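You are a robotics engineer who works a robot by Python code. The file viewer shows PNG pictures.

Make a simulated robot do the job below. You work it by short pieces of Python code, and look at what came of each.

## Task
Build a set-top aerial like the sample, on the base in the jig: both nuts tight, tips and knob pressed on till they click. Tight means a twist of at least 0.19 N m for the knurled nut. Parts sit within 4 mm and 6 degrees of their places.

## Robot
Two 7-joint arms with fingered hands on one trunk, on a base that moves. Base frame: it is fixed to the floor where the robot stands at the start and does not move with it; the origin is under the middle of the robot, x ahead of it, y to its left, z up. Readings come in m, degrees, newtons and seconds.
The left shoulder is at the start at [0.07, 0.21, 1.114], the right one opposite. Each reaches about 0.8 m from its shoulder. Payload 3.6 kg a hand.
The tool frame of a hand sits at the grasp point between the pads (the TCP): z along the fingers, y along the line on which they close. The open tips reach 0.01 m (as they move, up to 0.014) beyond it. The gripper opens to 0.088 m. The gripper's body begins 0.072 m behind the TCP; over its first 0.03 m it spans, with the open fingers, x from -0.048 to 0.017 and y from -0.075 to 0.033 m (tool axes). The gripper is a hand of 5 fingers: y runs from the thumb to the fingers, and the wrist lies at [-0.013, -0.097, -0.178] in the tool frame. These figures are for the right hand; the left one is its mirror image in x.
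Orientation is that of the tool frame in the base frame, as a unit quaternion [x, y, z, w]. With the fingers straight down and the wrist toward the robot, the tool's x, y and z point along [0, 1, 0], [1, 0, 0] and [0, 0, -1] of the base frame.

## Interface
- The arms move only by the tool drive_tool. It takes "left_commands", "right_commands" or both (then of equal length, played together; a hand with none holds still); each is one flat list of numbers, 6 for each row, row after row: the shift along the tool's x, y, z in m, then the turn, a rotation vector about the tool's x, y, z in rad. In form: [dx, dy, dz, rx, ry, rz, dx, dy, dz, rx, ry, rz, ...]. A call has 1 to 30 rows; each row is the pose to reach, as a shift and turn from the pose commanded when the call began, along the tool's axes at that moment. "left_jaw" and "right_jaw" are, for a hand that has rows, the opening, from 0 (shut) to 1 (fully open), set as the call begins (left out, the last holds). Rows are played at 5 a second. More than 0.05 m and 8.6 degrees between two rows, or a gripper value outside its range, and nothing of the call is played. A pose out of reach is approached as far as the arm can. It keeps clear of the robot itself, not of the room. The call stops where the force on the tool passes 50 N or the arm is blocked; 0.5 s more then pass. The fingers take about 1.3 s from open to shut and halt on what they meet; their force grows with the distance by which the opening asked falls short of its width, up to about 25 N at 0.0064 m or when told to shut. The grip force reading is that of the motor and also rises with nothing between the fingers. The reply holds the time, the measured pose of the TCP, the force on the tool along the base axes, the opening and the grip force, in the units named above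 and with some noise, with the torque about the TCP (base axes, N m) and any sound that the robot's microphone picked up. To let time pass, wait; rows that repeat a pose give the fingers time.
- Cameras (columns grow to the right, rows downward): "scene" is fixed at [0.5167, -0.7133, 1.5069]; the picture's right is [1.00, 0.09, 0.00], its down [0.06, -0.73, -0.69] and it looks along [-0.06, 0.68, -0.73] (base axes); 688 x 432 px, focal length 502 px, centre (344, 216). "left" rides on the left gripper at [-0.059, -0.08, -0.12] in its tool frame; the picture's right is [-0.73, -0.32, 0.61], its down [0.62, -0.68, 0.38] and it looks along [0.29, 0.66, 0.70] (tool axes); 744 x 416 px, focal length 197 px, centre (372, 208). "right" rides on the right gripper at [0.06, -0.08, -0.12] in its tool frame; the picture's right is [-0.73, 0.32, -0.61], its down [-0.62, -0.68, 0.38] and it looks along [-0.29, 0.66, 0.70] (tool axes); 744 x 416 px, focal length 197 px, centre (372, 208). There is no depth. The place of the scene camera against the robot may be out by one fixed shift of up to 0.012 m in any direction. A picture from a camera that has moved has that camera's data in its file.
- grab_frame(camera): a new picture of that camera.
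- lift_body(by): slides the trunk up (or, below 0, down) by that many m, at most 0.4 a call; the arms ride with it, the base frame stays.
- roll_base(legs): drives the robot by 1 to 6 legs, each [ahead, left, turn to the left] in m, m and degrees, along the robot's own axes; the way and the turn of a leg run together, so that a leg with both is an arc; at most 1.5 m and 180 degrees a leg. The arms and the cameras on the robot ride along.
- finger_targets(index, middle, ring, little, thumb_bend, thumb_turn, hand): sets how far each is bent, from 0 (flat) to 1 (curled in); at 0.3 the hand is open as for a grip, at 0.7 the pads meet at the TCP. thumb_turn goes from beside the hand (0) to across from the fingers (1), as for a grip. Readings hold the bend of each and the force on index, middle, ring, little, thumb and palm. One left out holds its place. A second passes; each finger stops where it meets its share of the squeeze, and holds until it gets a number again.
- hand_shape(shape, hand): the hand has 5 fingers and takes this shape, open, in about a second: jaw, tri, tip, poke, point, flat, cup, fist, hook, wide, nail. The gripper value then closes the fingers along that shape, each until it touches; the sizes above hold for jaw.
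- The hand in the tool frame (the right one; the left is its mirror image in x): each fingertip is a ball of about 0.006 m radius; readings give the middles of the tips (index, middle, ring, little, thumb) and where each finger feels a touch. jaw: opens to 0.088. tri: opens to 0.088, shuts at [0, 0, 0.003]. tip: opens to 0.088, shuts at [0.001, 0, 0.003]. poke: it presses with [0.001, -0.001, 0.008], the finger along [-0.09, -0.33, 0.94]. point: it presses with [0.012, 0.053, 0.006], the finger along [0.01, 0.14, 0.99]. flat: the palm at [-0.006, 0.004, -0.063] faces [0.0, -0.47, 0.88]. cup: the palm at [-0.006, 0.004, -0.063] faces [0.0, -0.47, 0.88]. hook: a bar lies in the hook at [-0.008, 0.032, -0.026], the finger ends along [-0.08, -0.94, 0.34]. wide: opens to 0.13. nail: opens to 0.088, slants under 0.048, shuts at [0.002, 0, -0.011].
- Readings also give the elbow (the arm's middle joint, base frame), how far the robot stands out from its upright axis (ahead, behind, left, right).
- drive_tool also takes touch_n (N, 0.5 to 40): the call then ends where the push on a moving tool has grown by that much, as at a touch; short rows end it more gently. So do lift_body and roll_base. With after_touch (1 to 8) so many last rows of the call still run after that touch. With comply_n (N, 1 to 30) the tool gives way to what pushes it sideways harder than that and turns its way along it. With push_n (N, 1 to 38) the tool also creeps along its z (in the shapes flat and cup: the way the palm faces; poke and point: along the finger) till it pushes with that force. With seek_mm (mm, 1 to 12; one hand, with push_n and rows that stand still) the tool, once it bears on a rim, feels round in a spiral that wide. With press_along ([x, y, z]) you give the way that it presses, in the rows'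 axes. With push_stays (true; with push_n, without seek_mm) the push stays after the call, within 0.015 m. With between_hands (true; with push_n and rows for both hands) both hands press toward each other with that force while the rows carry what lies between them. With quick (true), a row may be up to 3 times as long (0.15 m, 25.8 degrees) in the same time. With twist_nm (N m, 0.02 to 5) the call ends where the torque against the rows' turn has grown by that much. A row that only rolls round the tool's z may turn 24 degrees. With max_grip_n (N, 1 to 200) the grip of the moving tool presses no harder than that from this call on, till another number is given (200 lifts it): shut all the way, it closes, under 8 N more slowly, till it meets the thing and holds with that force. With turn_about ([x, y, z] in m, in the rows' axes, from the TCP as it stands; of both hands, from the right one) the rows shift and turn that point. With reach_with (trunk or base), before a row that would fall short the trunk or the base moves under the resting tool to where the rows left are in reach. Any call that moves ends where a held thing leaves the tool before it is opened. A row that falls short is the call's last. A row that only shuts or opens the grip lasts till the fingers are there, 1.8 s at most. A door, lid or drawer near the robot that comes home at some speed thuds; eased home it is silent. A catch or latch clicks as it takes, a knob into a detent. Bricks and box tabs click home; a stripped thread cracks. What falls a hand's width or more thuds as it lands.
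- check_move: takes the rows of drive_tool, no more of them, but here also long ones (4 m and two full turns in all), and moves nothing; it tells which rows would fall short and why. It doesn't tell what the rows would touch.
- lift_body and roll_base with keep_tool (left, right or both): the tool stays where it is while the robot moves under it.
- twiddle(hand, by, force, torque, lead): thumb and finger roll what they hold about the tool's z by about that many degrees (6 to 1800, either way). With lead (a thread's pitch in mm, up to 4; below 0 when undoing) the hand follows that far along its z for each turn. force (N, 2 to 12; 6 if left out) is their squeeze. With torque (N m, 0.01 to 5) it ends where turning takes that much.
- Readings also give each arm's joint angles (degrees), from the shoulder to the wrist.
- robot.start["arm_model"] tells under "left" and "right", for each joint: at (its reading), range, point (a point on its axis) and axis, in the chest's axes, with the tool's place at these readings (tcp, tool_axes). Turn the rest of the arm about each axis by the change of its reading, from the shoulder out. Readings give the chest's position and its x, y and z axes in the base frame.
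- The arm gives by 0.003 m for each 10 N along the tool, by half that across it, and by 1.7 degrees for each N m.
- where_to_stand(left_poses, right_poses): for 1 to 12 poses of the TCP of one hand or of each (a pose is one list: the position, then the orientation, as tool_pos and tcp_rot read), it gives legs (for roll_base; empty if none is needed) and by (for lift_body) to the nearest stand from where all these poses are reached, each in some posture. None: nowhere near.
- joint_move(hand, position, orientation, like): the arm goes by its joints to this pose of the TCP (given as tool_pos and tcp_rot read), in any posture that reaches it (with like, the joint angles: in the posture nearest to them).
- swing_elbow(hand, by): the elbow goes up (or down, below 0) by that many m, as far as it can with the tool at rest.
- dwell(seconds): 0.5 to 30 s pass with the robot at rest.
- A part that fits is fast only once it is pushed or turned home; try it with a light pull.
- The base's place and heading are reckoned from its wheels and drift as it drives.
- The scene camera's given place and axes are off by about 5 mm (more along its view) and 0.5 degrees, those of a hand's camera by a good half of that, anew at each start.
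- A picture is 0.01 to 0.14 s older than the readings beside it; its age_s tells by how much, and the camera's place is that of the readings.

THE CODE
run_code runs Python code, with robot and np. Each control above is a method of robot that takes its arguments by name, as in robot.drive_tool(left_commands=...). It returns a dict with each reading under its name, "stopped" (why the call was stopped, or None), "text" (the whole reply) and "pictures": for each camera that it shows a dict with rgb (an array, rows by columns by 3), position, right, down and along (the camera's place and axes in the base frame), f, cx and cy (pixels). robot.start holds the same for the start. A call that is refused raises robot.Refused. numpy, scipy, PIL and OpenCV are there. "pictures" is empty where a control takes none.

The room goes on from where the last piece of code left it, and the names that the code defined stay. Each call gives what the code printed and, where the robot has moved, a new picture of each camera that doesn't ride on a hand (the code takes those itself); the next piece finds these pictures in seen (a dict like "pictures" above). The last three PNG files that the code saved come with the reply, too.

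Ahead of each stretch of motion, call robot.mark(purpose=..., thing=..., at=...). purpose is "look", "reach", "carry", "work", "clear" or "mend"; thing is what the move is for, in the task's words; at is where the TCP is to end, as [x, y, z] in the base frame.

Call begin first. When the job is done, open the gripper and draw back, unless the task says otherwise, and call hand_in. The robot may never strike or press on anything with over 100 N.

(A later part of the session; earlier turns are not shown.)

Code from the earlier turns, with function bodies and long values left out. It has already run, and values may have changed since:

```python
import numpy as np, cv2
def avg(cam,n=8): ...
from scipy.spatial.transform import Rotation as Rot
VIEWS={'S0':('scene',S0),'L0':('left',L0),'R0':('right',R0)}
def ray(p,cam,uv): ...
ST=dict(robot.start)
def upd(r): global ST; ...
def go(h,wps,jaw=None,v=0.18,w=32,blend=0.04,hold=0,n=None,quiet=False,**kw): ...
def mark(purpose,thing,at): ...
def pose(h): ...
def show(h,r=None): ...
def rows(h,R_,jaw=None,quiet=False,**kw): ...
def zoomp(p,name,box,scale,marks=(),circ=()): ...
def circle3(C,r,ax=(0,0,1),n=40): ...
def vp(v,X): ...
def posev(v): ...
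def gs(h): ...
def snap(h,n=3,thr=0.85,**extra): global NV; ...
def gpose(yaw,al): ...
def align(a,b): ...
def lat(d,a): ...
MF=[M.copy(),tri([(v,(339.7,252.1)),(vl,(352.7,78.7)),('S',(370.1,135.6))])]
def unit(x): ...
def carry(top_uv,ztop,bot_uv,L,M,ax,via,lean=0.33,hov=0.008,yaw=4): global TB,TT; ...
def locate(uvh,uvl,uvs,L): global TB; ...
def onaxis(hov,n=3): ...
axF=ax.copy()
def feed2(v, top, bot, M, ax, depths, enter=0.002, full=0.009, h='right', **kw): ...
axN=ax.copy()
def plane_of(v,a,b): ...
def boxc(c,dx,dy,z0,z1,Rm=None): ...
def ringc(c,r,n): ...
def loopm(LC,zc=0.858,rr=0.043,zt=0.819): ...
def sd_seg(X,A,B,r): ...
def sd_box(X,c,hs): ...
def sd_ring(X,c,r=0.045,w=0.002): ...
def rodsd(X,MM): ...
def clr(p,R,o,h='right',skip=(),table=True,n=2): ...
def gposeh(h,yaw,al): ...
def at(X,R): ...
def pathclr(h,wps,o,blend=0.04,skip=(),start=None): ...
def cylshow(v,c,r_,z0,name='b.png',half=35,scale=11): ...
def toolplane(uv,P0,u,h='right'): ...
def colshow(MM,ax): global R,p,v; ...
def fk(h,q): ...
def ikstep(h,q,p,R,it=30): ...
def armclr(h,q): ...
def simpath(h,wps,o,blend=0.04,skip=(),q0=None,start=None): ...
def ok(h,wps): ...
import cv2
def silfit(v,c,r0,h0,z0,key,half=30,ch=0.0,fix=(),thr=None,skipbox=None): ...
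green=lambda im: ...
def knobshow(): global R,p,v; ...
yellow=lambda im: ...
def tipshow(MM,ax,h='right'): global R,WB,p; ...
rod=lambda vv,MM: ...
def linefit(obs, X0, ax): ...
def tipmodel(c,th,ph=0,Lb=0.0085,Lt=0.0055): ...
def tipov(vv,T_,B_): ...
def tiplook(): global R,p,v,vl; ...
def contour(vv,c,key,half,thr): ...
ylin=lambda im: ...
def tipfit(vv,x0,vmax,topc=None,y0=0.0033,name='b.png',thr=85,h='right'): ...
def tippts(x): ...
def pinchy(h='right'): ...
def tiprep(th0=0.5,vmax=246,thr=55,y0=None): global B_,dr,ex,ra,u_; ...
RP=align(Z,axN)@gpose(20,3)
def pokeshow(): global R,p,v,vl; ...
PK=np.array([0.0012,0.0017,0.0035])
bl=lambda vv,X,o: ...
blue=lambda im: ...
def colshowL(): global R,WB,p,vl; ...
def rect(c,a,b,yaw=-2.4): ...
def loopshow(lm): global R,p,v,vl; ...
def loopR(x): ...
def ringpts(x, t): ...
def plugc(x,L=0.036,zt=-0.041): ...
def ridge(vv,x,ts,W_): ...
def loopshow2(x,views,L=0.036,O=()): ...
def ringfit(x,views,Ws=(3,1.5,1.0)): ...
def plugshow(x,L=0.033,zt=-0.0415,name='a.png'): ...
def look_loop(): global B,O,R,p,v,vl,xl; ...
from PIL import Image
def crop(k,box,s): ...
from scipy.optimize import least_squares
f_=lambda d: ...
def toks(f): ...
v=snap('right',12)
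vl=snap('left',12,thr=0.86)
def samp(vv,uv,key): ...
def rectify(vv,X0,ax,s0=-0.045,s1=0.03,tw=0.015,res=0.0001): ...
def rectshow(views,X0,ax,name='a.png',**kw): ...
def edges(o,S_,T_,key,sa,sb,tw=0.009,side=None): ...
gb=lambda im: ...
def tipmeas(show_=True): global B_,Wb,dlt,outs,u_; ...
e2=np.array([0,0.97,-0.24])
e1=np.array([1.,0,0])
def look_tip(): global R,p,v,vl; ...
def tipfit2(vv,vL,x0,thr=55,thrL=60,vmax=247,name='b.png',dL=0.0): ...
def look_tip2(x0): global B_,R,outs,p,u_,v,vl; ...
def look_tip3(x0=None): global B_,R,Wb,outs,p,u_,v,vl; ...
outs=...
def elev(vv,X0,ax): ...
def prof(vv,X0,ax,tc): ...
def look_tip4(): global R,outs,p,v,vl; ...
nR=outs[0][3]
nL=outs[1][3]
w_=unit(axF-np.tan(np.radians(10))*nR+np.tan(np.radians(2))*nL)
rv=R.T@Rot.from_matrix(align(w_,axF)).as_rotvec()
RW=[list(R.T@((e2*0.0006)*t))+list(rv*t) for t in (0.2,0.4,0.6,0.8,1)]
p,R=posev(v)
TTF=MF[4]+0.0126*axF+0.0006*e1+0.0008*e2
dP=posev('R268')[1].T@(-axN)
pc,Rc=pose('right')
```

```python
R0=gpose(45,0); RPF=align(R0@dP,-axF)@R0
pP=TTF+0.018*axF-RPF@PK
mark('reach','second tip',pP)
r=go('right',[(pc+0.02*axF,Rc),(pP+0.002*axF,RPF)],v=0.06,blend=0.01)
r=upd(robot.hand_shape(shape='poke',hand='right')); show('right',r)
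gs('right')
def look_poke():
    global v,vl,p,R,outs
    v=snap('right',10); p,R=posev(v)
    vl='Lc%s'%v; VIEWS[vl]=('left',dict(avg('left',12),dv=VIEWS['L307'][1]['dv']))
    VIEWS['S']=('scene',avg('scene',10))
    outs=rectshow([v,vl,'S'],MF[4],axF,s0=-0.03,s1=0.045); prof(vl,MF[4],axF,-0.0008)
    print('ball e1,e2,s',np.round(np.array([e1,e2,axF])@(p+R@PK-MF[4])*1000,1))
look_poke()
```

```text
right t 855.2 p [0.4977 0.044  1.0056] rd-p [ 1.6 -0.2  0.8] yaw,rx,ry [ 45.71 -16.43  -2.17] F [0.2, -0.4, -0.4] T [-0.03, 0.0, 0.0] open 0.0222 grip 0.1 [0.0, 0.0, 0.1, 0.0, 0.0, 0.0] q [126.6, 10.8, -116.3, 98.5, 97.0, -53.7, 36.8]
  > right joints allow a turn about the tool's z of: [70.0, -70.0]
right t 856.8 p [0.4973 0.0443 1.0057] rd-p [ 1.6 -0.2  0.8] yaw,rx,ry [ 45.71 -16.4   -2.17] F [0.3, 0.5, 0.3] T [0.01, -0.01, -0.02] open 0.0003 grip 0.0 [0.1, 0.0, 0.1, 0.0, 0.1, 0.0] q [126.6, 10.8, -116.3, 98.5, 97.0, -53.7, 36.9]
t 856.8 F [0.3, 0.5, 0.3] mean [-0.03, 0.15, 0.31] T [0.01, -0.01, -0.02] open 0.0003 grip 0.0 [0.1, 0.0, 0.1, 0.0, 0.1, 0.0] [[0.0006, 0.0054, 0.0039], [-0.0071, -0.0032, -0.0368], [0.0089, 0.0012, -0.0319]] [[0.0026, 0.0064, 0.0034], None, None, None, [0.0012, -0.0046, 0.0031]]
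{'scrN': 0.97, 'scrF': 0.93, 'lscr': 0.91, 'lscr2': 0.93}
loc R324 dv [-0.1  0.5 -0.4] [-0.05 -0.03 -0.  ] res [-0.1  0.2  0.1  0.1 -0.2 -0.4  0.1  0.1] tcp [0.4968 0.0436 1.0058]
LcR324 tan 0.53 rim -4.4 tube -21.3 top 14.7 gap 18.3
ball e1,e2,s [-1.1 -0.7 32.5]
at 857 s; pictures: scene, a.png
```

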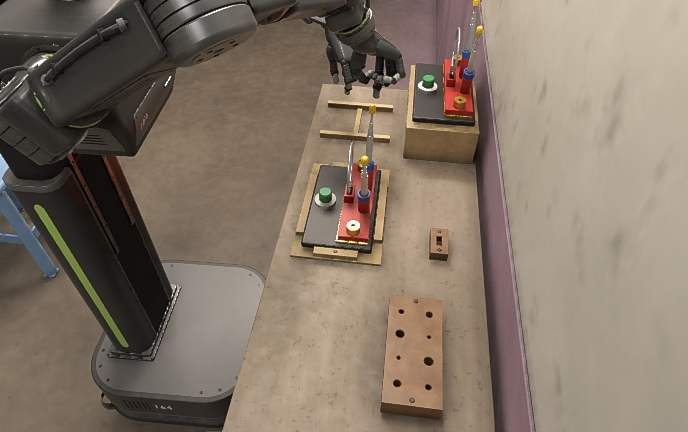

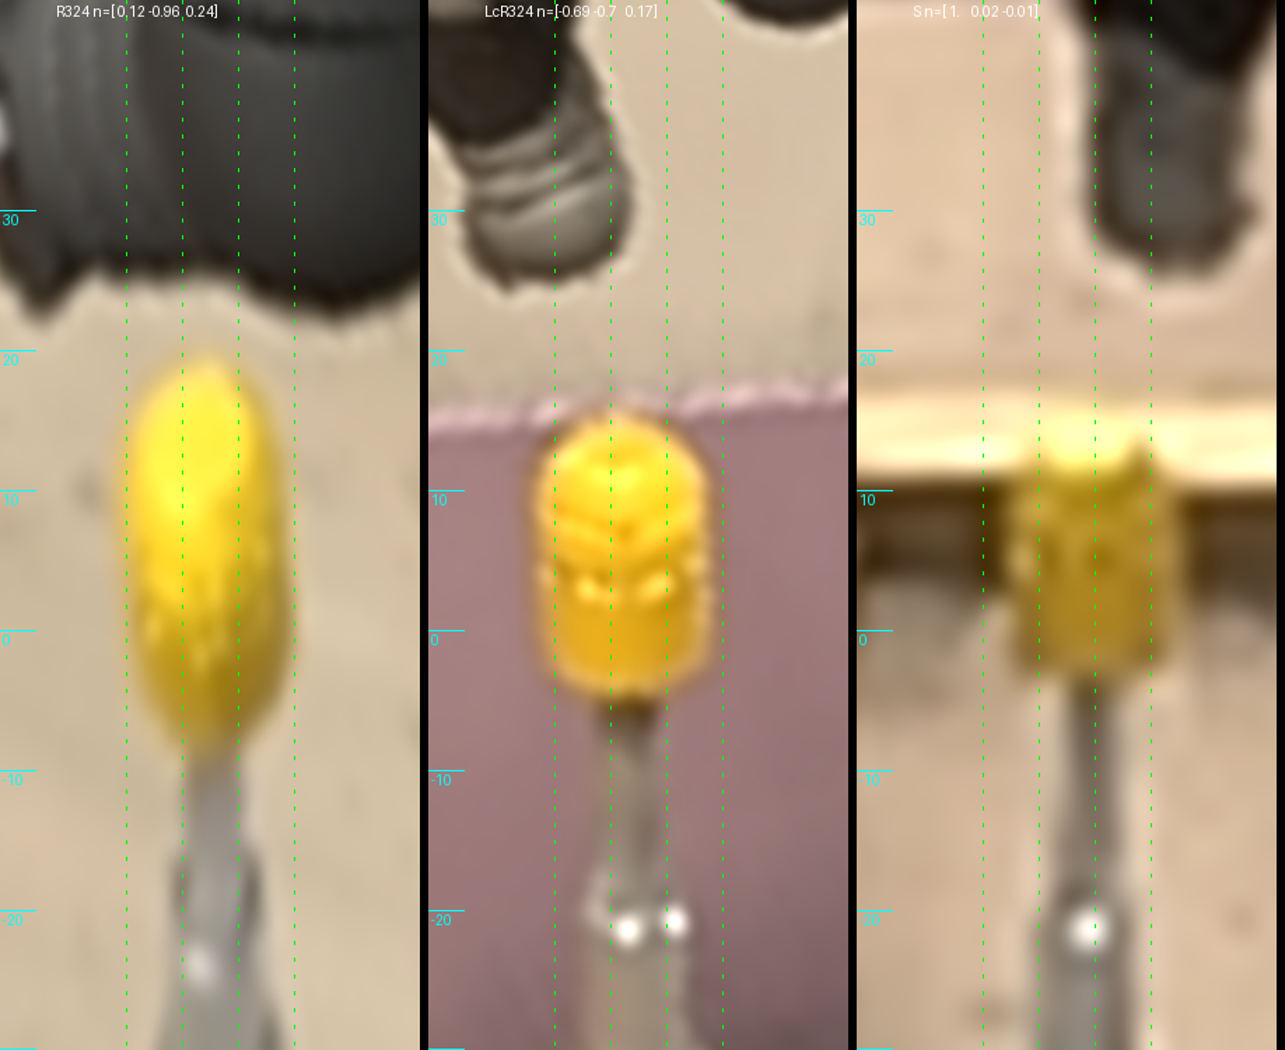

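```python
RW=[[0.0016*t,0,0.0075*t,0,0,0] for t in (0.25,0.55,0.85,1)]
r=rows('right',RW+[RW[-1]],touch_n=2.5)
gs('right'); look_poke()
```

```text
right t 858.0 p [0.4977 0.0422 0.9976] rd-p [-1.2  1.2  2.1] yaw,rx,ry [ 45.57 -16.42  -1.97] F [0.0, 0.1, 0.5] T [0.01, 0.0, 0.01] open 0.0003 grip 0.1 [0.0, 0.0, 0.0, 0.0, 0.1, 0.1] q [126.0, 10.9, -116.8, 99.3, 95.8, -53.0, 38.0]
  > right joints allow a turn about the tool's z of: [70.0, -80.0]
t 858.0 F [0.0, 0.1, 0.5] mean [-0.03, 0.15, 0.31] T [0.01, 0.0, 0.01] open 0.0003 grip 0.1 [0.0, 0.0, 0.0, 0.0, 0.1, 0.1] [[0.0014, 0.0003, 0.0032], [-0.0066, -0.0025, -0.0396], [0.005, -0.0017, -0.0338]] [[0.0026, 0.0064, 0.0034], None, None, None, [0.0012, -0.0046, 0.0031]]
{'scrN': 0.98, 'scrF': 0.92, 'lscr': 0.9, 'lscr2': 0.93}
loc R325 dv [-0.1 -0.1 -0.8] [ 0.   -0.03 -0.02] res [-0.1  0.2 -0.1  0.   0.1 -0.5  0.2  0.1] tcp [0.497  0.0423 0.9981]
LcR325 tan 0.53 rim -4.3 tube -21.3 top 14.3 gap 18.4
ball e1,e2,s [-0.9 -0.1 24.7]
at 858 s; pictures: scene, a.png
```

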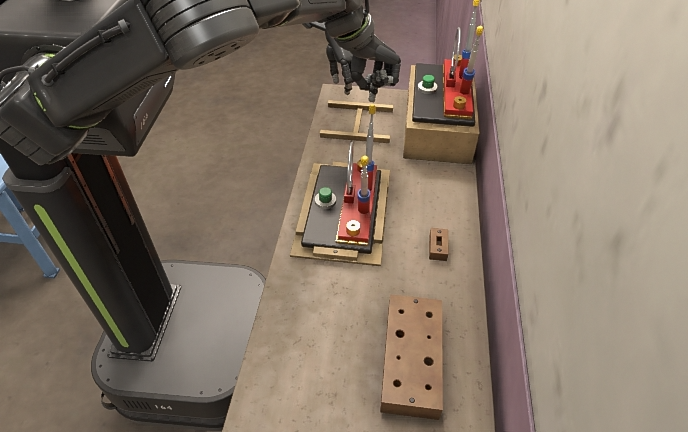

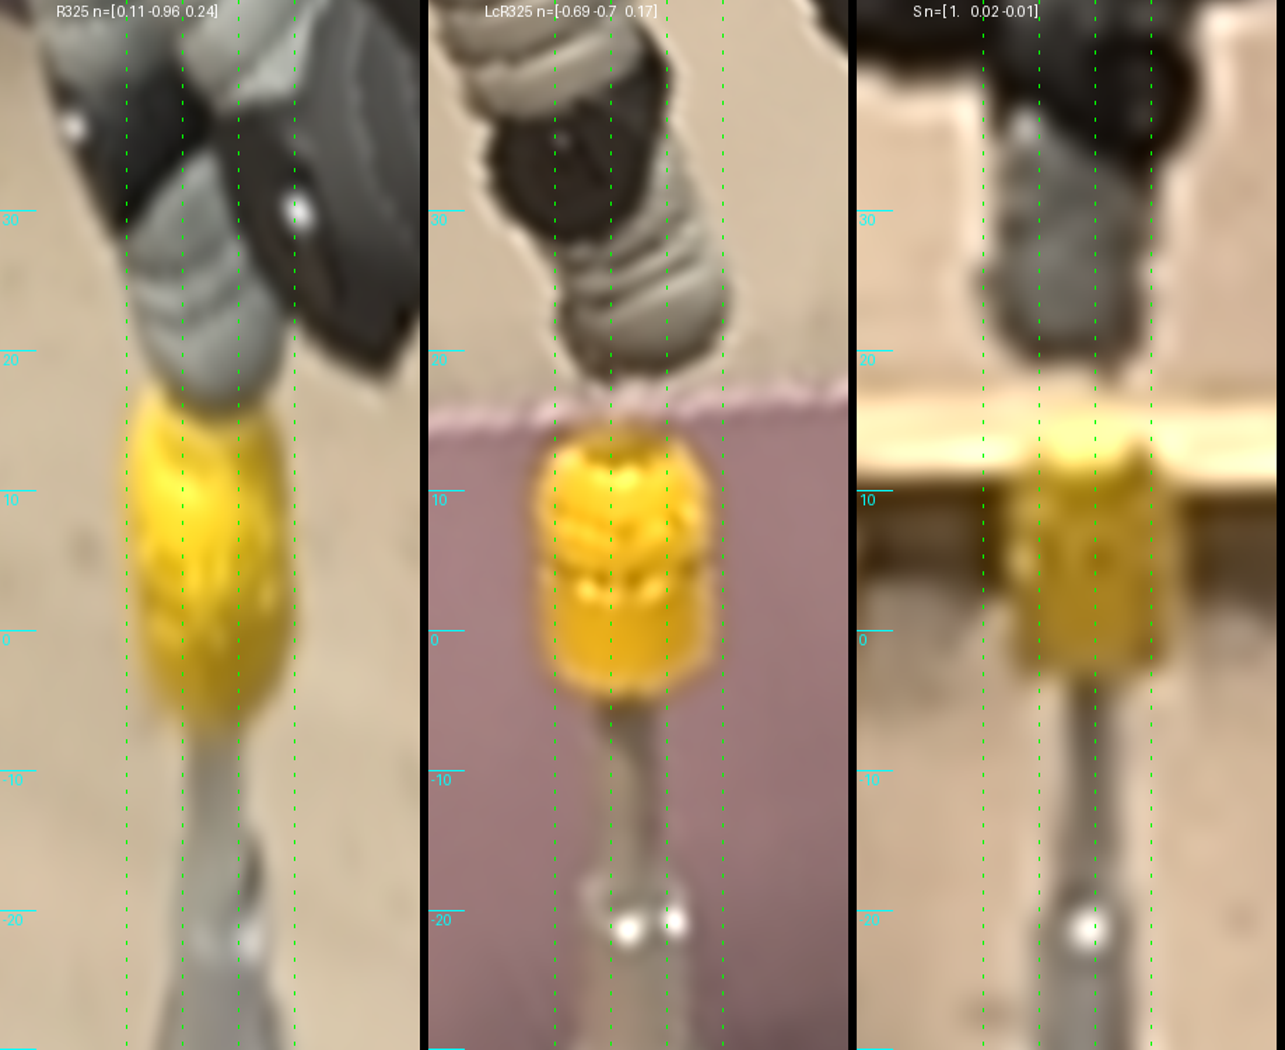

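```python
cor_=0.0017*e1+0.0006*e2
mark('work','second tip',p+cor_-0.015*axF)
RW=[list(R.T@(cor_*min(1,1.6*t)-axF*0.0048*t))+[0,0,0] for t in (0.25,0.55,0.85,1)]
r=rows('right',RW+[RW[-1]],touch_n=2.0)
gs('right'); look_poke()
```

```text
right t 859.3 p [0.4984 0.0417 0.9929] rd-p [-0.1  0.3  1.2] yaw,rx,ry [ 45.59 -16.34  -1.98] F [-0.2, -0.4, 0.1] T [0.02, 0.02, -0.01] open 0.0003 grip 0.1 [0.2, 0.0, 0.0, 0.0, 0.0, 0.0] q [125.5, 10.9, -117.2, 99.2, 95.2, -52.7, 38.1]
  > right joints allow a turn about the tool's z of: [70.0, -80.0]
t 859.3 F [-0.2, -0.4, 0.1] mean [-0.03, 0.15, 0.31] T [0.02, 0.02, -0.01] open 0.0003 grip 0.1 [0.2, 0.0, 0.0, 0.0, 0.0, 0.0] [[0.0014, 0.0003, 0.0032], [-0.0066, -0.0025, -0.0396], [0.005, -0.0017, -0.0338]] [[0.0026, 0.0064, 0.0034], None, None, None, [0.0012, -0.0046, 0.0031]]
{'scrN': 0.97, 'scrF': 0.94, 'lscr': 0.89, 'lscr2': 0.92}
loc R326 dv [ 0.4  0.1 -0.7] [-0.01  0.   -0.05] res [-0.1  0.3  0.   0.1  0.2 -0.5  0.1 -0. ] tcp [0.4983 0.0415 0.9937]
LcR326 tan 0.53 rim -4.4 tube -21.2 top 12.2 gap 18.2
ball e1,e2,s [ 0.3  0.2 20.3]
at 859 s; pictures: scene, a.png
```

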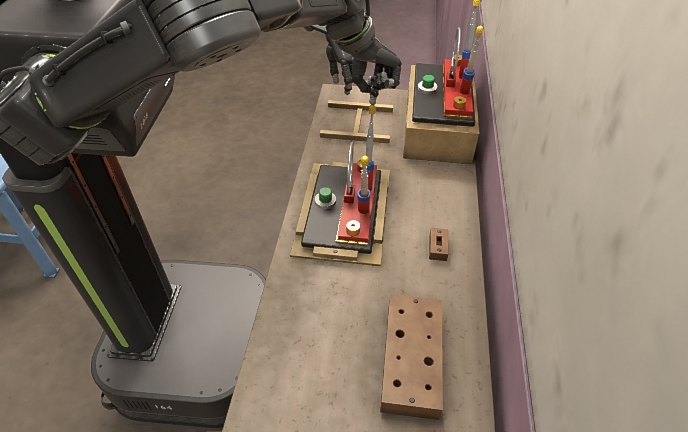

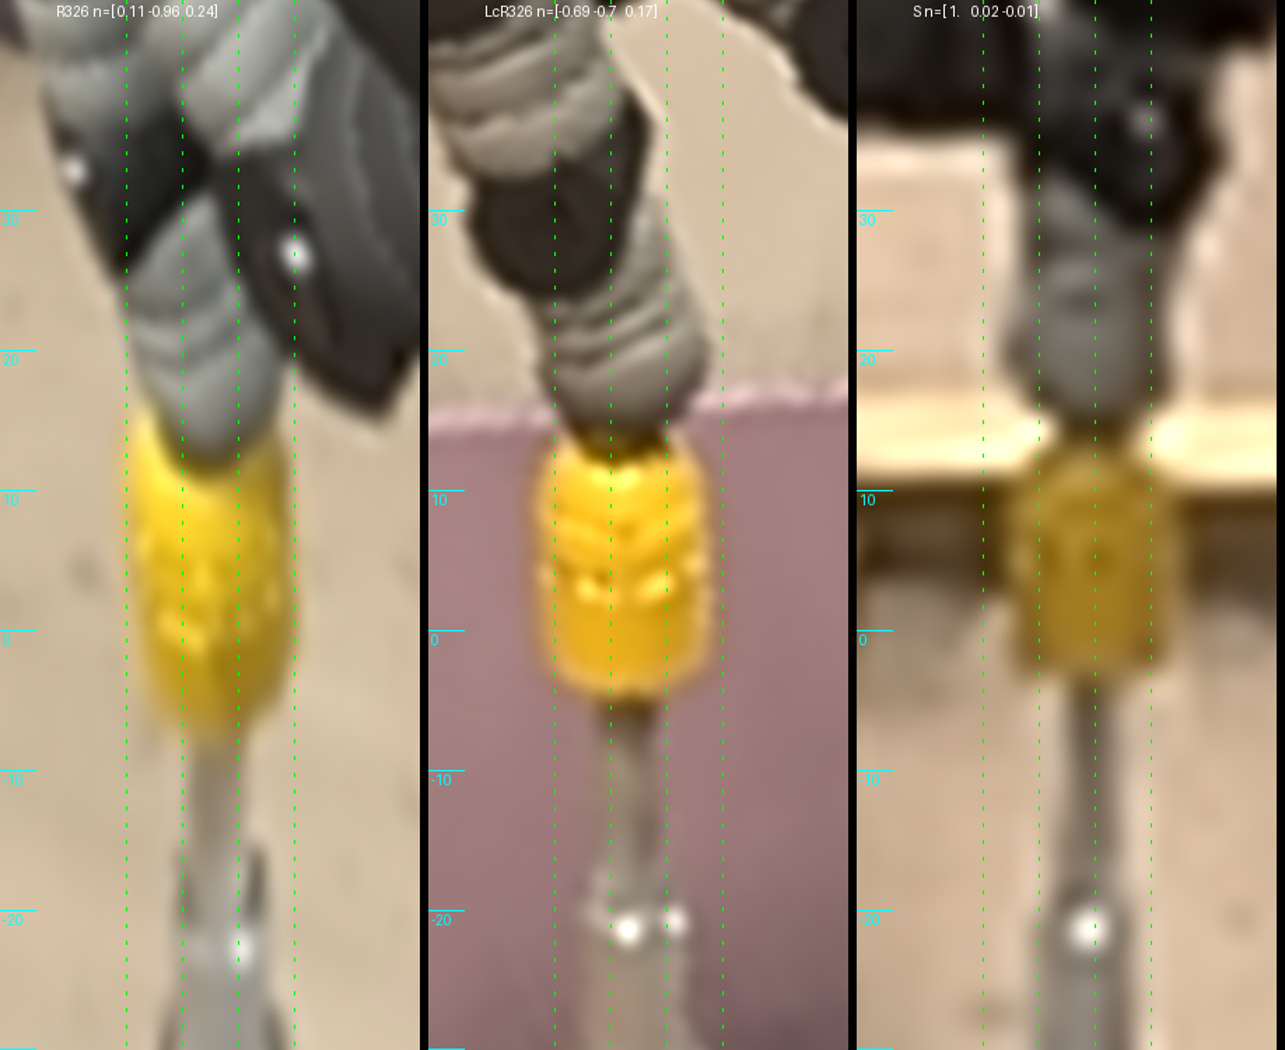

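```python
RW=[list(R.T@(0.0002*e1*t-axF*0.006*t))+[0,0,0] for t in np.arange(1,7)/6]
r=rows('right',RW+[RW[-1]]*2,touch_n=9)
gs('right'); look_poke()
```

```text
right t 861.2 p [0.4989 0.0422 0.9879] rd-p [ 1.  -0.1  1.5] yaw,rx,ry [ 45.6  -16.34  -2.02] F [0.0, 1.5, 1.7] T [0.02, -0.01, -0.04] open 0.0003 grip 0.0 [1.8, 0.0, 0.0, 0.0, 0.1, 0.1] q [125.0, 10.7, -117.5, 99.2, 94.5, -52.3, 38.6]
  > right joints allow a turn about the tool's z of: [70.0, -80.0]
t 861.2 F [0.0, 1.5, 1.7] mean [0.33, 0.92, 1.17] T [0.02, -0.01, -0.04] open 0.0003 grip 0.0 [1.8, 0.0, 0.0, 0.0, 0.1, 0.1] [[0.0018, 0.0018, 0.0023], [-0.0066, -0.0025, -0.0396], [0.0052, -0.0017, -0.0352]] [[0.001, -0.0006, 0.0064], None, None, None, None]
{'scrN': 0.97, 'scrF': 0.94, 'lscr': 0.92, 'lscr2': 0.91}
loc R327 dv [ 0.5  0.3 -0.4] [-0.01  0.01 -0.05] res [-0.1  0.2  0.1  0.2 -0.  -0.4  0.3 -0.1] tcp [0.499  0.0418 0.9885]
LcR327 tan 0.53 rim 0.6 tube -17.1 top 7.9 gap 19.1
ball e1,e2,s [ 1.   1.7 15.2]
at 861 s; pictures: scene, a.png
```

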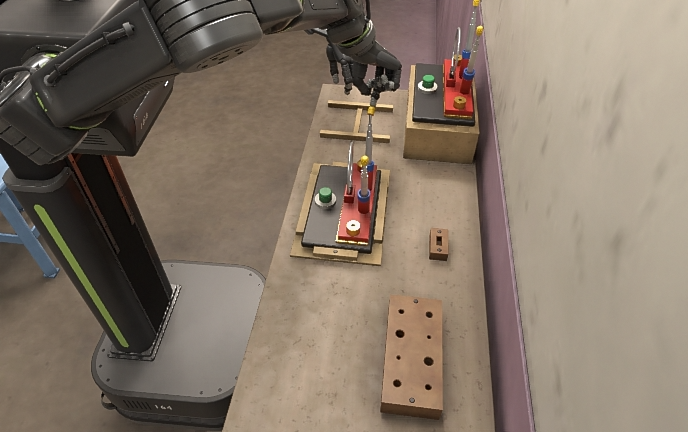

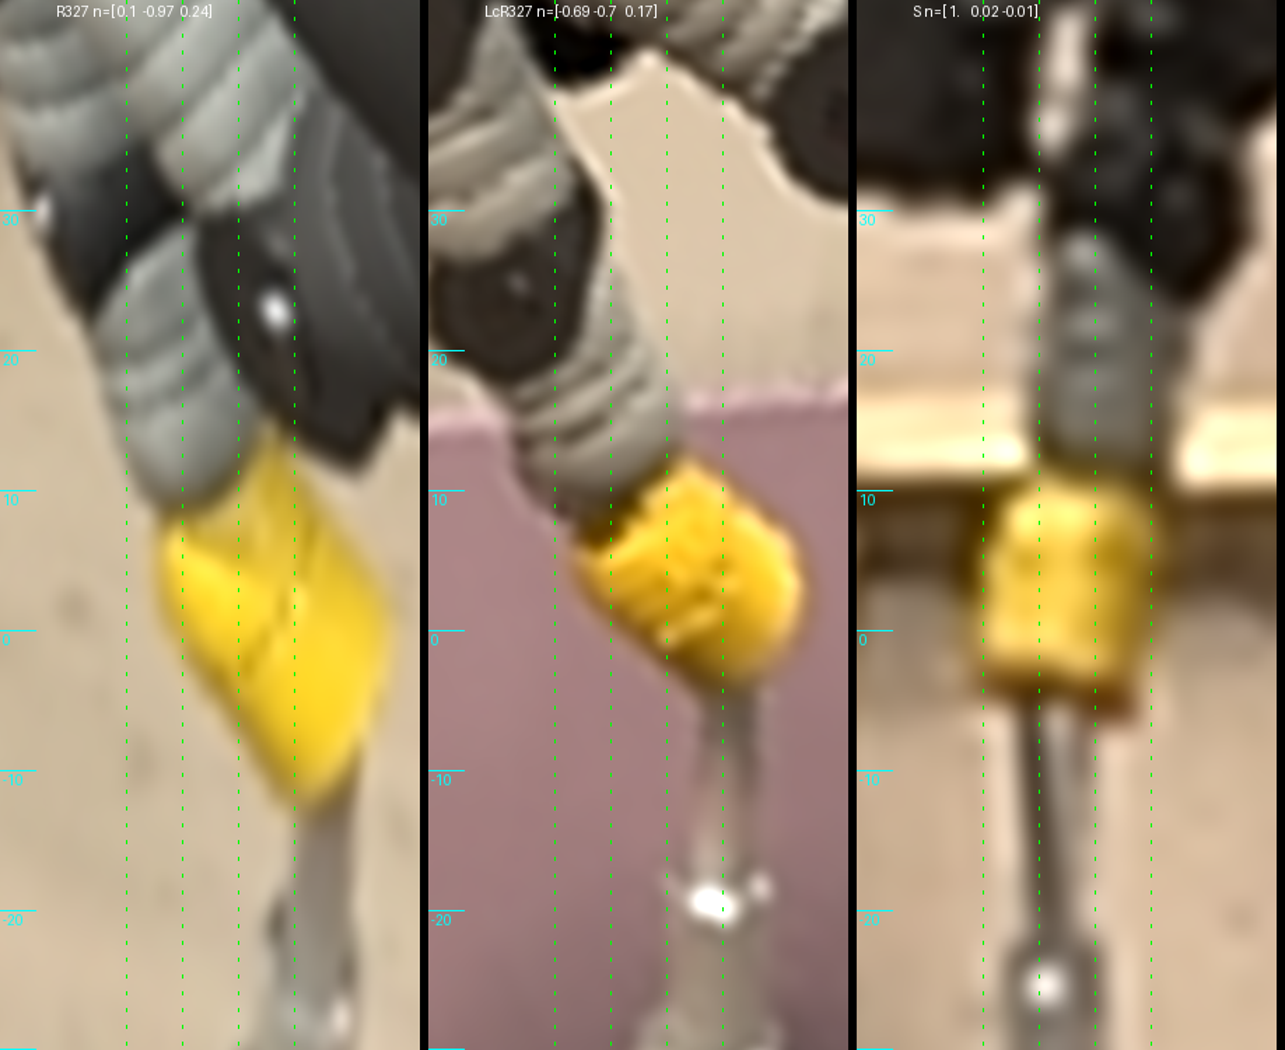

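```python
E3=np.array([e1,e2,axF])
def Wd(x): return MF[4]+np.asarray(x)@E3/1000
PROF=((0,5.6),(0.5,6.0),(7.8,6.0),(8.3,5.6),(10.3,5.6),(12.5,5.1),(14.7,3.5))
def tipW(x):
    B=Wd(x[:3]); w=unit(axF+np.tan(x[3])*e1+np.tan(x[4])*e2)
    return B,w,np.vstack([circle3(B+w*s/1000,r_/1000,w) for s,r_ in PROF])
def tipfit3(x0,ball,views,thr=(75,75,60),show_=True,name='b.png',excl=0.0068):
    Cs=[]
    for vv,th in zip(views,thr):
        B,w,X=tipW(x0); c=vp(vv,B+w*0.007); C=contour(vv,c,ylin,18 if vv[0]!='S' else 9,th)
        cam,P=VIEWS[vv]; keep=[]
        for uv in C:
            o,d=ray(P,cam,uv); keep.append(np.linalg.norm(np.cross(ball-o,unit(d)))>excl)
        Cs.append(C[np.array(keep)])
    def hull(view,X): return cv2.convexHull(np.array(vp(view,X),np.float32))[:,0]
    def f(x):
        B,w,X=tipW(x); e=[]
        for i,(vv,C) in enumerate(zip(views,Cs)):
            H=hull(vv,X); e+=[cv2.pointPolygonTest(H,(float(a),float(b)),True)+x[5+i] for a,b in C]
        return np.r_[e,x[5:]*3]
    st=np.r_[0.1,0.1,0.1,0.01,0.01,[0.1]*len(views)]; n=len(st)
    s_=least_squares(f,np.r_[x0,[0]*len(views)],x_scale=st,loss='soft_l1',f_scale=0.4,jac=lambda x:np.array([(f(x+e*st)-f(x-e*st))/(2*st@e) for e in np.eye(n)]).T)
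    B,w,X=tipW(s_.x); ims=[]
    for vv,C in zip(views,Cs):
        c=np.round(vp(vv,B+w*0.009)).astype(int); hw=19 if vv[0]!='S' else 10; H=hull(vv,X)
        dv_=unit(ball-ray(VIEWS[vv][1],VIEWS[vv][0],(372,208))[0])
        zoomp(VIEWS[vv][1],name,(c[0]-hw,c[1]-hw,c[0]+hw,c[1]+hw),570//(2*hw),C[::3],[np.vstack([H,H[:1]]),vp(vv,circle3(B+w*0.0147,0.0035,w)),vp(vv,circle3(ball,0.006,dv_))]); ims.append(Image.open(name).copy())
    W=Image.new('RGB',(sum(i.width for i in ims),570)); x=0
    for i in ims: W.paste(i,(x,0)); x+=i.width
    W.save(name)
    d=ball-B
    print('B',np.round(s_.x[:3],1),'tilt e1,e2',np.round(np.degrees(s_.x[3:5]),1),'bias',np.round(s_.x[5:],2),'| ball',np.round(E3@(ball-MF[4])*1000,1),'along',round(d@w*1000,1),'off',np.round(E3@(d-w*(d@w))*1000,1))
    return s_.x[:5]
def ballpos():
    T_=np.array(ST['right_fingertips'])[0]
    return p+R@(T_+np.array([-0.0002,0.0014,0.0003]))
xT=tipfit3(np.array([-2,-8,-1,0.2,0.6]),ballpos(),[v,vl])
```

```text
B [-1.  -9.6 -1. ] tilt e1,e2 [ 2.9 50. ] bias [-0.49 -0.57] | ball [ 1.8  3.1 16.1] along 20.8 off [ 2.1 -3.2  3.7]
at 861 s; pictures: b.png
```

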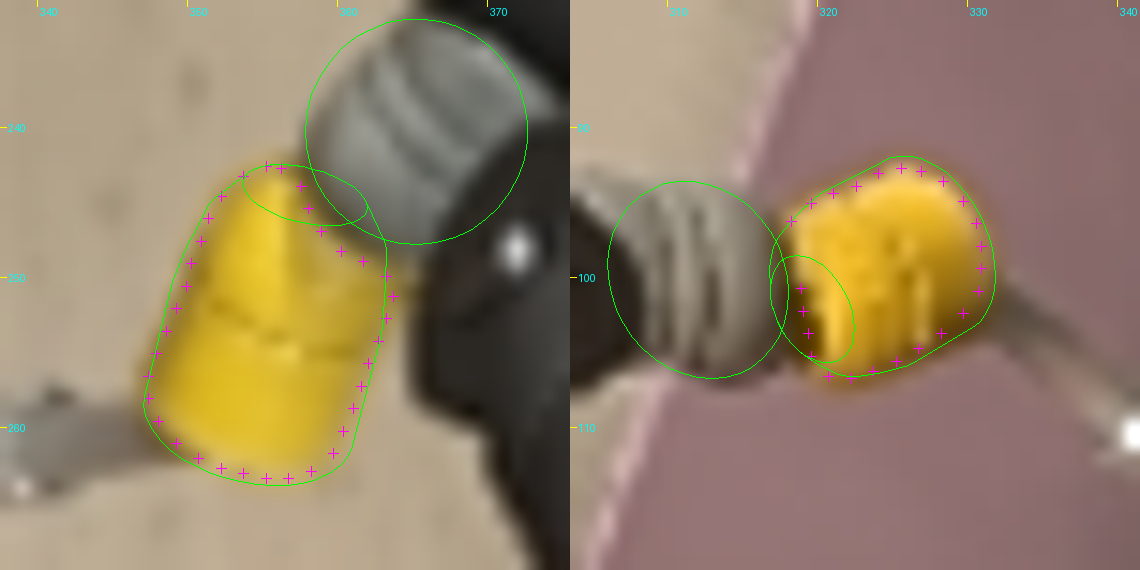

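```python
Cj=np.array([-1.85,-8.7,-2.4])
def nomball(): return E3@(p+R@PK-MF[4])*1000
def arc(phi1,r1,n=5,side=0.0,**kw):
    b0=nomball()-Cj; l0=np.hypot(*b0[:2]); dirl=np.array([0.28,0.96]); 
    ph0=np.arctan2(b0[:2]@dirl,b0[2]); r0=np.hypot(b0[:2]@dirl,b0[2]); perp=np.array([0.96,-0.28]); s0=b0[:2]@perp
    print('from phi',round(np.degrees(ph0),1),'r',round(r0,2),'side',round(s0,2))
    RW=[]
    for i in range(1,n+1):
        t=i/n; ph=ph0+(np.radians(phi1)-ph0)*t; rr=r0+(r1-r0)*t
        b=np.r_[dirl*rr*np.sin(ph)+perp*(s0+(side-s0)*t),rr*np.cos(ph)]
        RW.append(list(R.T@((b-b0)@E3/1000))+[0,0,0])
    return rows('right',RW+[RW[-1]]*2,**kw)
def look_roll():
    global xT
    look_poke()
    Fm=np.array(ST['right_mean force']); print('F e1,e2,ax',np.round(E3@Fm,2),'idx',ST['right_finger forces'][0],np.array(ST['right_fingertips'])[0],ST['right_touch'][0])
    xT=tipfit3(xT,ballpos(),[v,vl],thr=(85,85))
mark('mend','second tip',MF[4]+0.022*axF-0.008*e2)
r=arc(21,20.2,side=-0.2,touch_n=4)
xT[4]=0.6
look_roll()
```

```text
from phi 31.4 r 20.66 side -0.15
right t 863.3 p [0.4977 0.0374 0.9885] rd-p [-0.3  0.1  2.7] yaw,rx,ry [ 45.57 -16.37  -1.99] F [-0.3, 1.2, 0.5] T [0.0, 0.0, 0.02] open 0.0003 grip 0.1 [0.5, 0.0, 0.0, 0.0, 0.0, 0.0] q [125.3, 11.5, -117.5, 100.1, 94.4, -52.4, 38.6]
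  > right joints allow a turn about the tool's z of: [70.0, -80.0]
{'scrN': 0.97, 'scrF': 0.95, 'lscr': 0.91, 'lscr2': 0.9}
loc R328 dv [ 0.5  0.4 -0.9] [-0.02  0.   -0.07] res [-0.1  0.3 -0.   0.1  0.1 -0.5  0.2  0. ] tcp [0.4974 0.0368 0.9895]
LcR328 tan 0.53 rim -0.3 tube -17.1 top 20.9 gap 18.2
ball e1,e2,s [-0.5 -3.4 15.1]
F e1,e2,ax [1.22 1.32 2.78] idx 0.5 [ 0.0044 -0.008  -0.0025] [0.0014, -0.0073, 0.0045]
B [-0.5 -8.1 -1.3] tilt e1,e2 [-34.7  11.8] bias [-1.46 -0.64] | ball [-8.7 -6.9 20.6] along 22.6 off [ 4.5 -2.6  3.6]
at 863 s; pictures: scene, a.png, b.png
```

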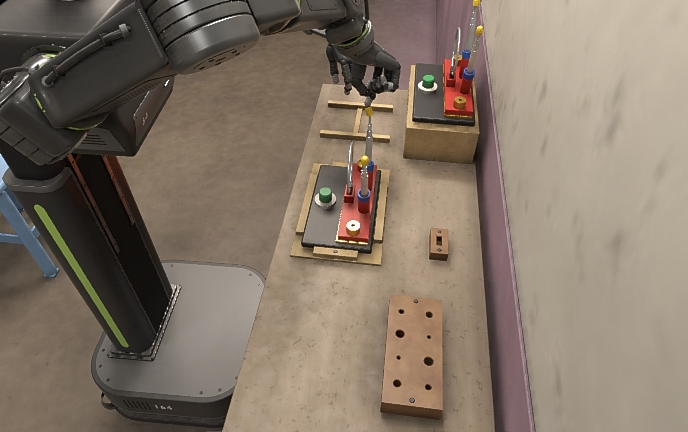

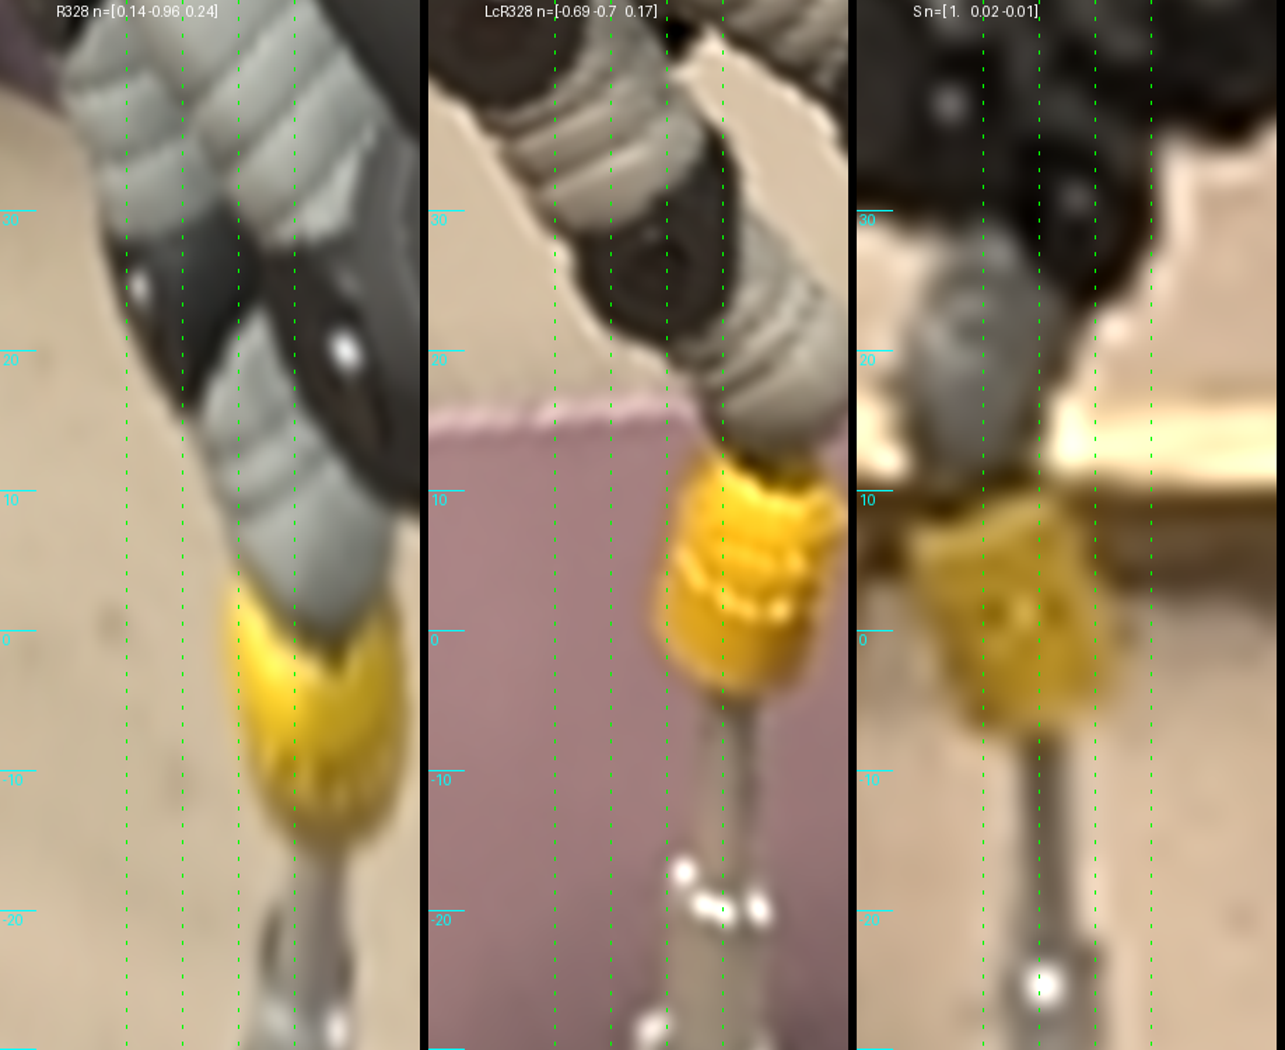

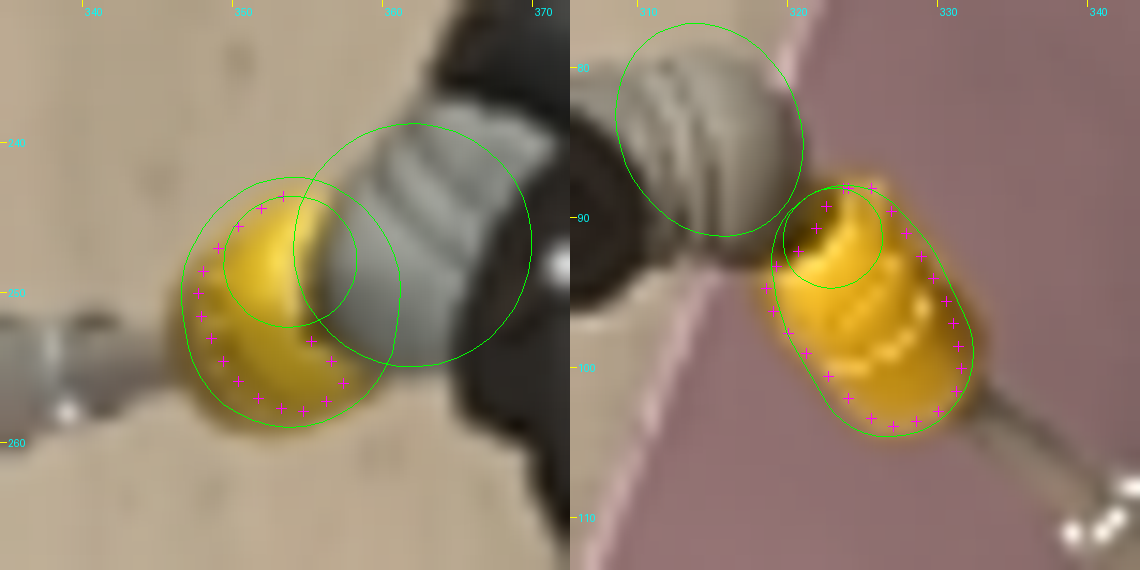

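```python
print(r['text'])
print({k:val for k,val in ST.items() if k.startswith('right')})
```

```text
time_s: 863.3
left_tool_pos: [0.4299, 0.1839, 0.9324]
left_tcp_rot: [0.954, 0.3, 0.0, 0.0]
left_wrist_force: [0.4, 0.7, 0.5]
left_mean force: [-0.31, -0.1, -0.13]
left_wrist_torque: [0.01, 0.04, 0.01]
left_opening: 0.0338
left_finger_force: 0.1
left_shape: tip
left_bend: [0.55, 0.93, 0.95, 0.96, 0.54, 1.0]
left_finger forces: [0.0, 0.0, 0.0, 0.1, 0.1, 0.0]
left_fingertips: [[-0.0004, 0.0218, 0.0028], [0.0072, -0.0039, -0.0397], [0.0217, -0.0058, -0.0468], [0.0294, -0.007, -0.0525], [0.0004, -0.0231, 0.0018]]
left_joint angles: [118.6, 69.0, -122.0, 127.2, 94.9, -43.1, -0.1]
left_elbow: [0.1923, 0.4896, 1.1609]
right_tool_pos: [0.4974, 0.0375, 0.9912]
right_tcp_rot: [0.377, 0.915, -0.124, 0.071]
right_wrist_force: [-0.3, 1.2, 0.5]
right_mean force: [1.22, 1.95, 2.38]
right_wrist_torque: [0.0, 0.0, 0.02]
right_opening: 0.0003
right_finger_force: 0.1
right_shape: poke
right_bend: [0.75, 0.93, 0.95, 0.96, 1.0, 1.0]
right_finger forces: [0.5, 0.0, 0.0, 0.0, 0.0, 0.0]
right_fingertips: [[0.0044, -0.008, -0.0025], [-0.0066, -0.0025, -0.0396], [-0.0212, -0.0065, -0.0472], [-0.032, -0.0067, -0.0517], [0.0052, -0.0017, -0.0352]]
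right_touch: [[0.0014, -0.0073, 0.0045], -, -, -, -]
right_joint angles: [125.3, 11.5, -117.5, 100.1, 94.4, -52.4, 38.6]
right_elbow: [0.3291, -0.2456, 1.2752]
right joints allow a turn about the tool's z of: [70.0, -80.0]
trunk travel left (down, up): [-0.645, 0.295]
robot x, y, heading: [-0.0023, -0.0, 0.1]
stands out: [0.546, 0.267, 0.561, 0.308]
chest position: [0.0033, 0.001, 1.109]
chest axes: [[1.0, -0.0001, -0.0025], [0.0001, 1.0, -0.0011], [0.0025, 0.0011, 1.0]]
{'right_tool_pos': [0.4974, 0.0375, 0.9912], 'right_tcp_rot': [0.377, 0.915, -0.124, 0.071], 'right_wrist_force': [-0.3, 1.2, 0.5], 'right_wrist_torque': [0.0, 0.0, 0.02], 'right_opening': 0.0003, 'right_finger_force': 0.1, 'right_shape': 'poke', 'right_bend': [0.75, 0.93, 0.95, 0.96, 1.0, 1.0], 'right_finger forces': [0.5, 0.0, 0.0, 0.0, 0.0, 0.0], 'right_fingertips': [[0.0044, -0.008, -0.0025], [-0.0066, -0.0025, -0.0396], [-0.0212, -0.0065, -0.0472], [-0.032, -0.0067, -0.0517], [0.0052, -0.0017, -0.0352]], 'right_joint angles': [125.3, 11.5, -117.5, 100.1, 94.4, -52.4, 38.6], 'right_elbow': [0.3291, -0.2456, 1.2752], "right joints allow a turn about the tool's z of": [70.0, -80.0], 'right_mean force': [1.22, 1.95, 2.38], 'right_touch': [[0.0014, -0.0073, 0.0045], None, None, None, None]}
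at 863 s; pictures: none, as the robot has not moved
```

```python
r=upd(robot.finger_targets(index=0.75,hand='right')); show('right',r)
print(ST['right_bend'],ST['right_fingertips'][0],ST['right_touch'][0],ST['right_finger forces'])
def look_w(cb=-5.0):
    global v,vl,p,R,outs
    v=snap('right',10); p,R=posev(v)
    vl='Lc%s'%v; VIEWS[vl]=('left',dict(avg('left',12),dv=VIEWS['L307'][1]['dv']))
    VIEWS['S']=('scene',avg('scene',10))
    outs=rectshow([v,vl,'S'],Wd([-1,cb,0]),axF,s0=-0.03,s1=0.035,tw=0.018)
    print('nominal ball',np.round(nomball(),1),'ball by reading',np.round(E3@(ballpos()-MF[4])*1000,1))
look_w()
```

```text
right t 864.7 p [0.4974 0.0379 0.989 ] rd-p [0.1 0.  2.3] yaw,rx,ry [ 45.58 -16.34  -2.02] F [-0.5, 0.1, 0.8] T [0.04, 0.02, 0.0] open 0.0209 grip 0.6 [1.1, 0.0, 0.1, 0.1, 0.0, 0.1] q [125.3, 11.5, -117.5, 100.1, 94.4, -52.4, 38.6]
[0.72, 0.93, 0.95, 0.96, 1.0, 1.0] [0.0037, -0.0046, 0.002] [0.0036, -0.0006, 0.0076] [1.1, 0.0, 0.1, 0.1, 0.0, 0.1]
{'scrN': 0.96, 'scrF': 0.94, 'lscr': 0.91, 'lscr2': 0.91}
loc R329 dv [ 0.6  0.2 -0.9] [-0.03  0.   -0.04] res [-0.1  0.3  0.1 -0.   0.  -0.4  0.2  0. ] tcp [0.4972 0.0375 0.99  ]
nominal ball [-0.7 -2.9 15.7] ball by reading [-5.9 -4.6 16.8]
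at 865 s; pictures: scene, a.png
```

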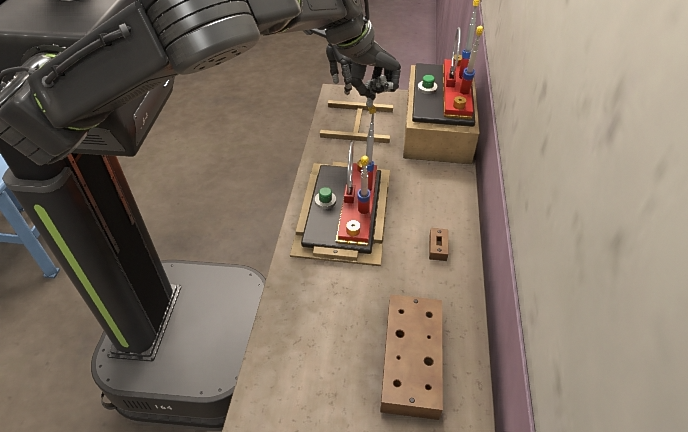

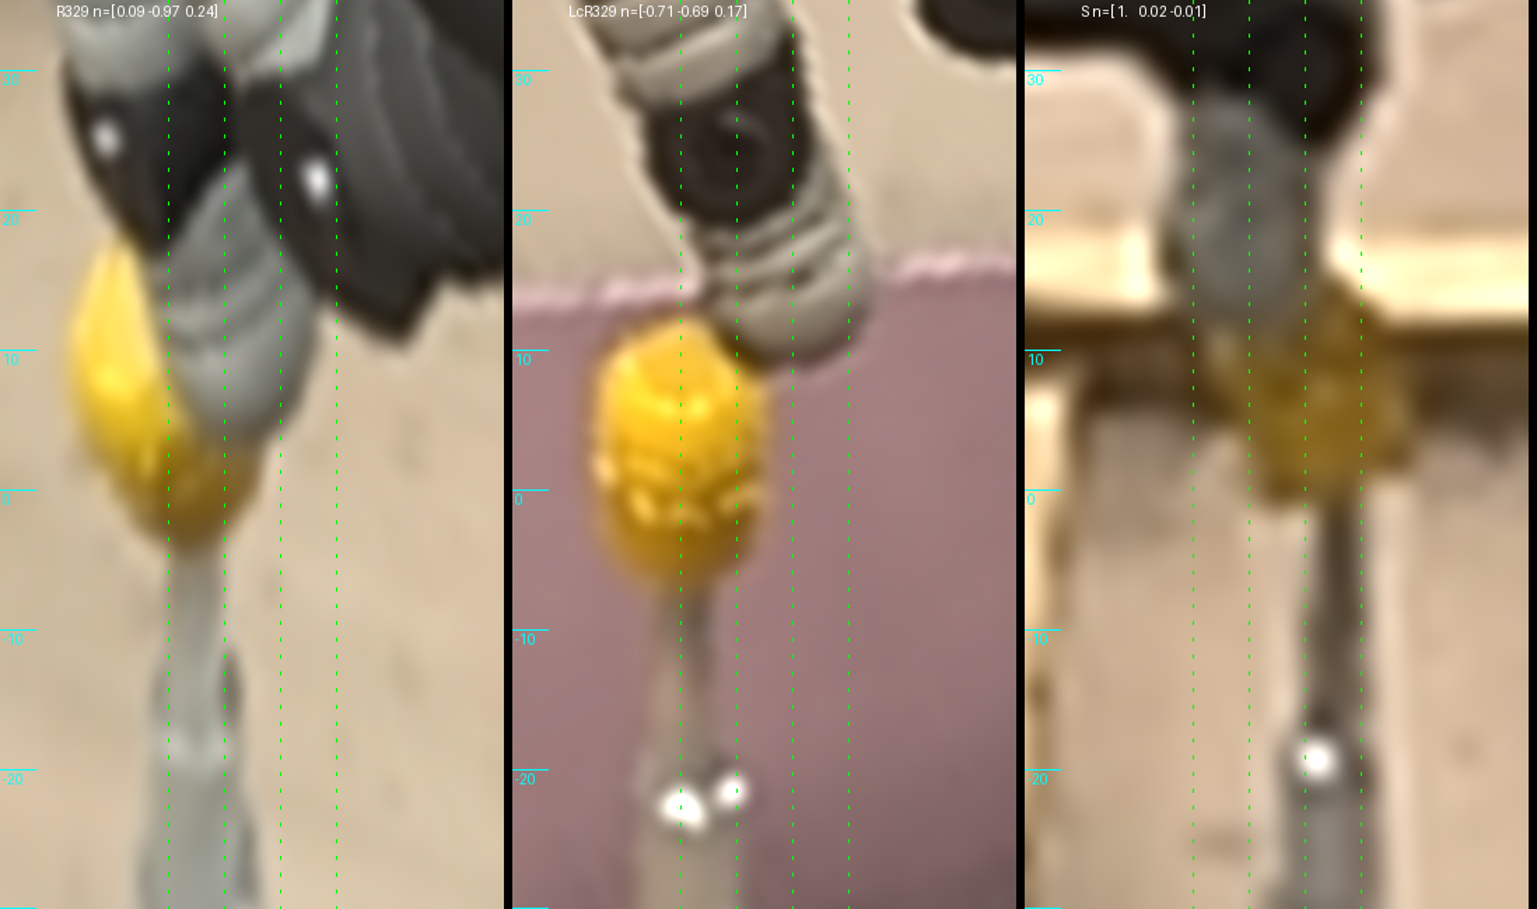

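```python
xt=unit(lat(R[:,0],axF))
RW=[list(R.T@(-xt*0.004*t))+[0,0,0] for t in (0.3,0.6,0.85,1)]
r=rows('right',RW+[RW[-1]]*3)
print(ST['right_bend'],ST['right_fingertips'][0],ST['right_touch'][0],ST['right_finger forces'],ST['right_mean force'])
look_w(-1.0)
```

```text
right t 866.5 p [0.4999 0.0365 0.9903] rd-p [ 1.  -1.2  0.7] yaw,rx,ry [ 45.59 -16.34  -2.  ] F [0.0, -0.3, 1.0] T [0.0, 0.03, -0.01] open 0.021 grip 0.1 [0.3, 0.0, 0.1, 0.0, 0.0, 0.1] q [125.1, 11.9, -117.5, 99.8, 94.5, -52.4, 37.9]
  > right joints allow a turn about the tool's z of: [70.0, -80.0]
[0.72, 0.93, 0.95, 0.96, 1.0, 1.0] [0.0037, -0.0018, 0.0008] [0.0072, 0.0006, 0.007] [0.3, 0.0, 0.1, 0.0, 0.0, 0.1] [-0.08, -0.17, 0.34]
{'scrN': 0.97, 'scrF': 0.93, 'lscr2': 0.93}
loc R330 dv [ 0.5  1.1 -0.2] [-0.06  0.02 -0.05] res [ 0.1  0.1  0.   0.1  0.  -0. ] tcp [0.5001 0.0352 0.9907]
nominal ball [ 2.1 -5.3 15.9] ball by reading [-1.  -5.  18.1]
at 867 s; pictures: scene, a.png
```

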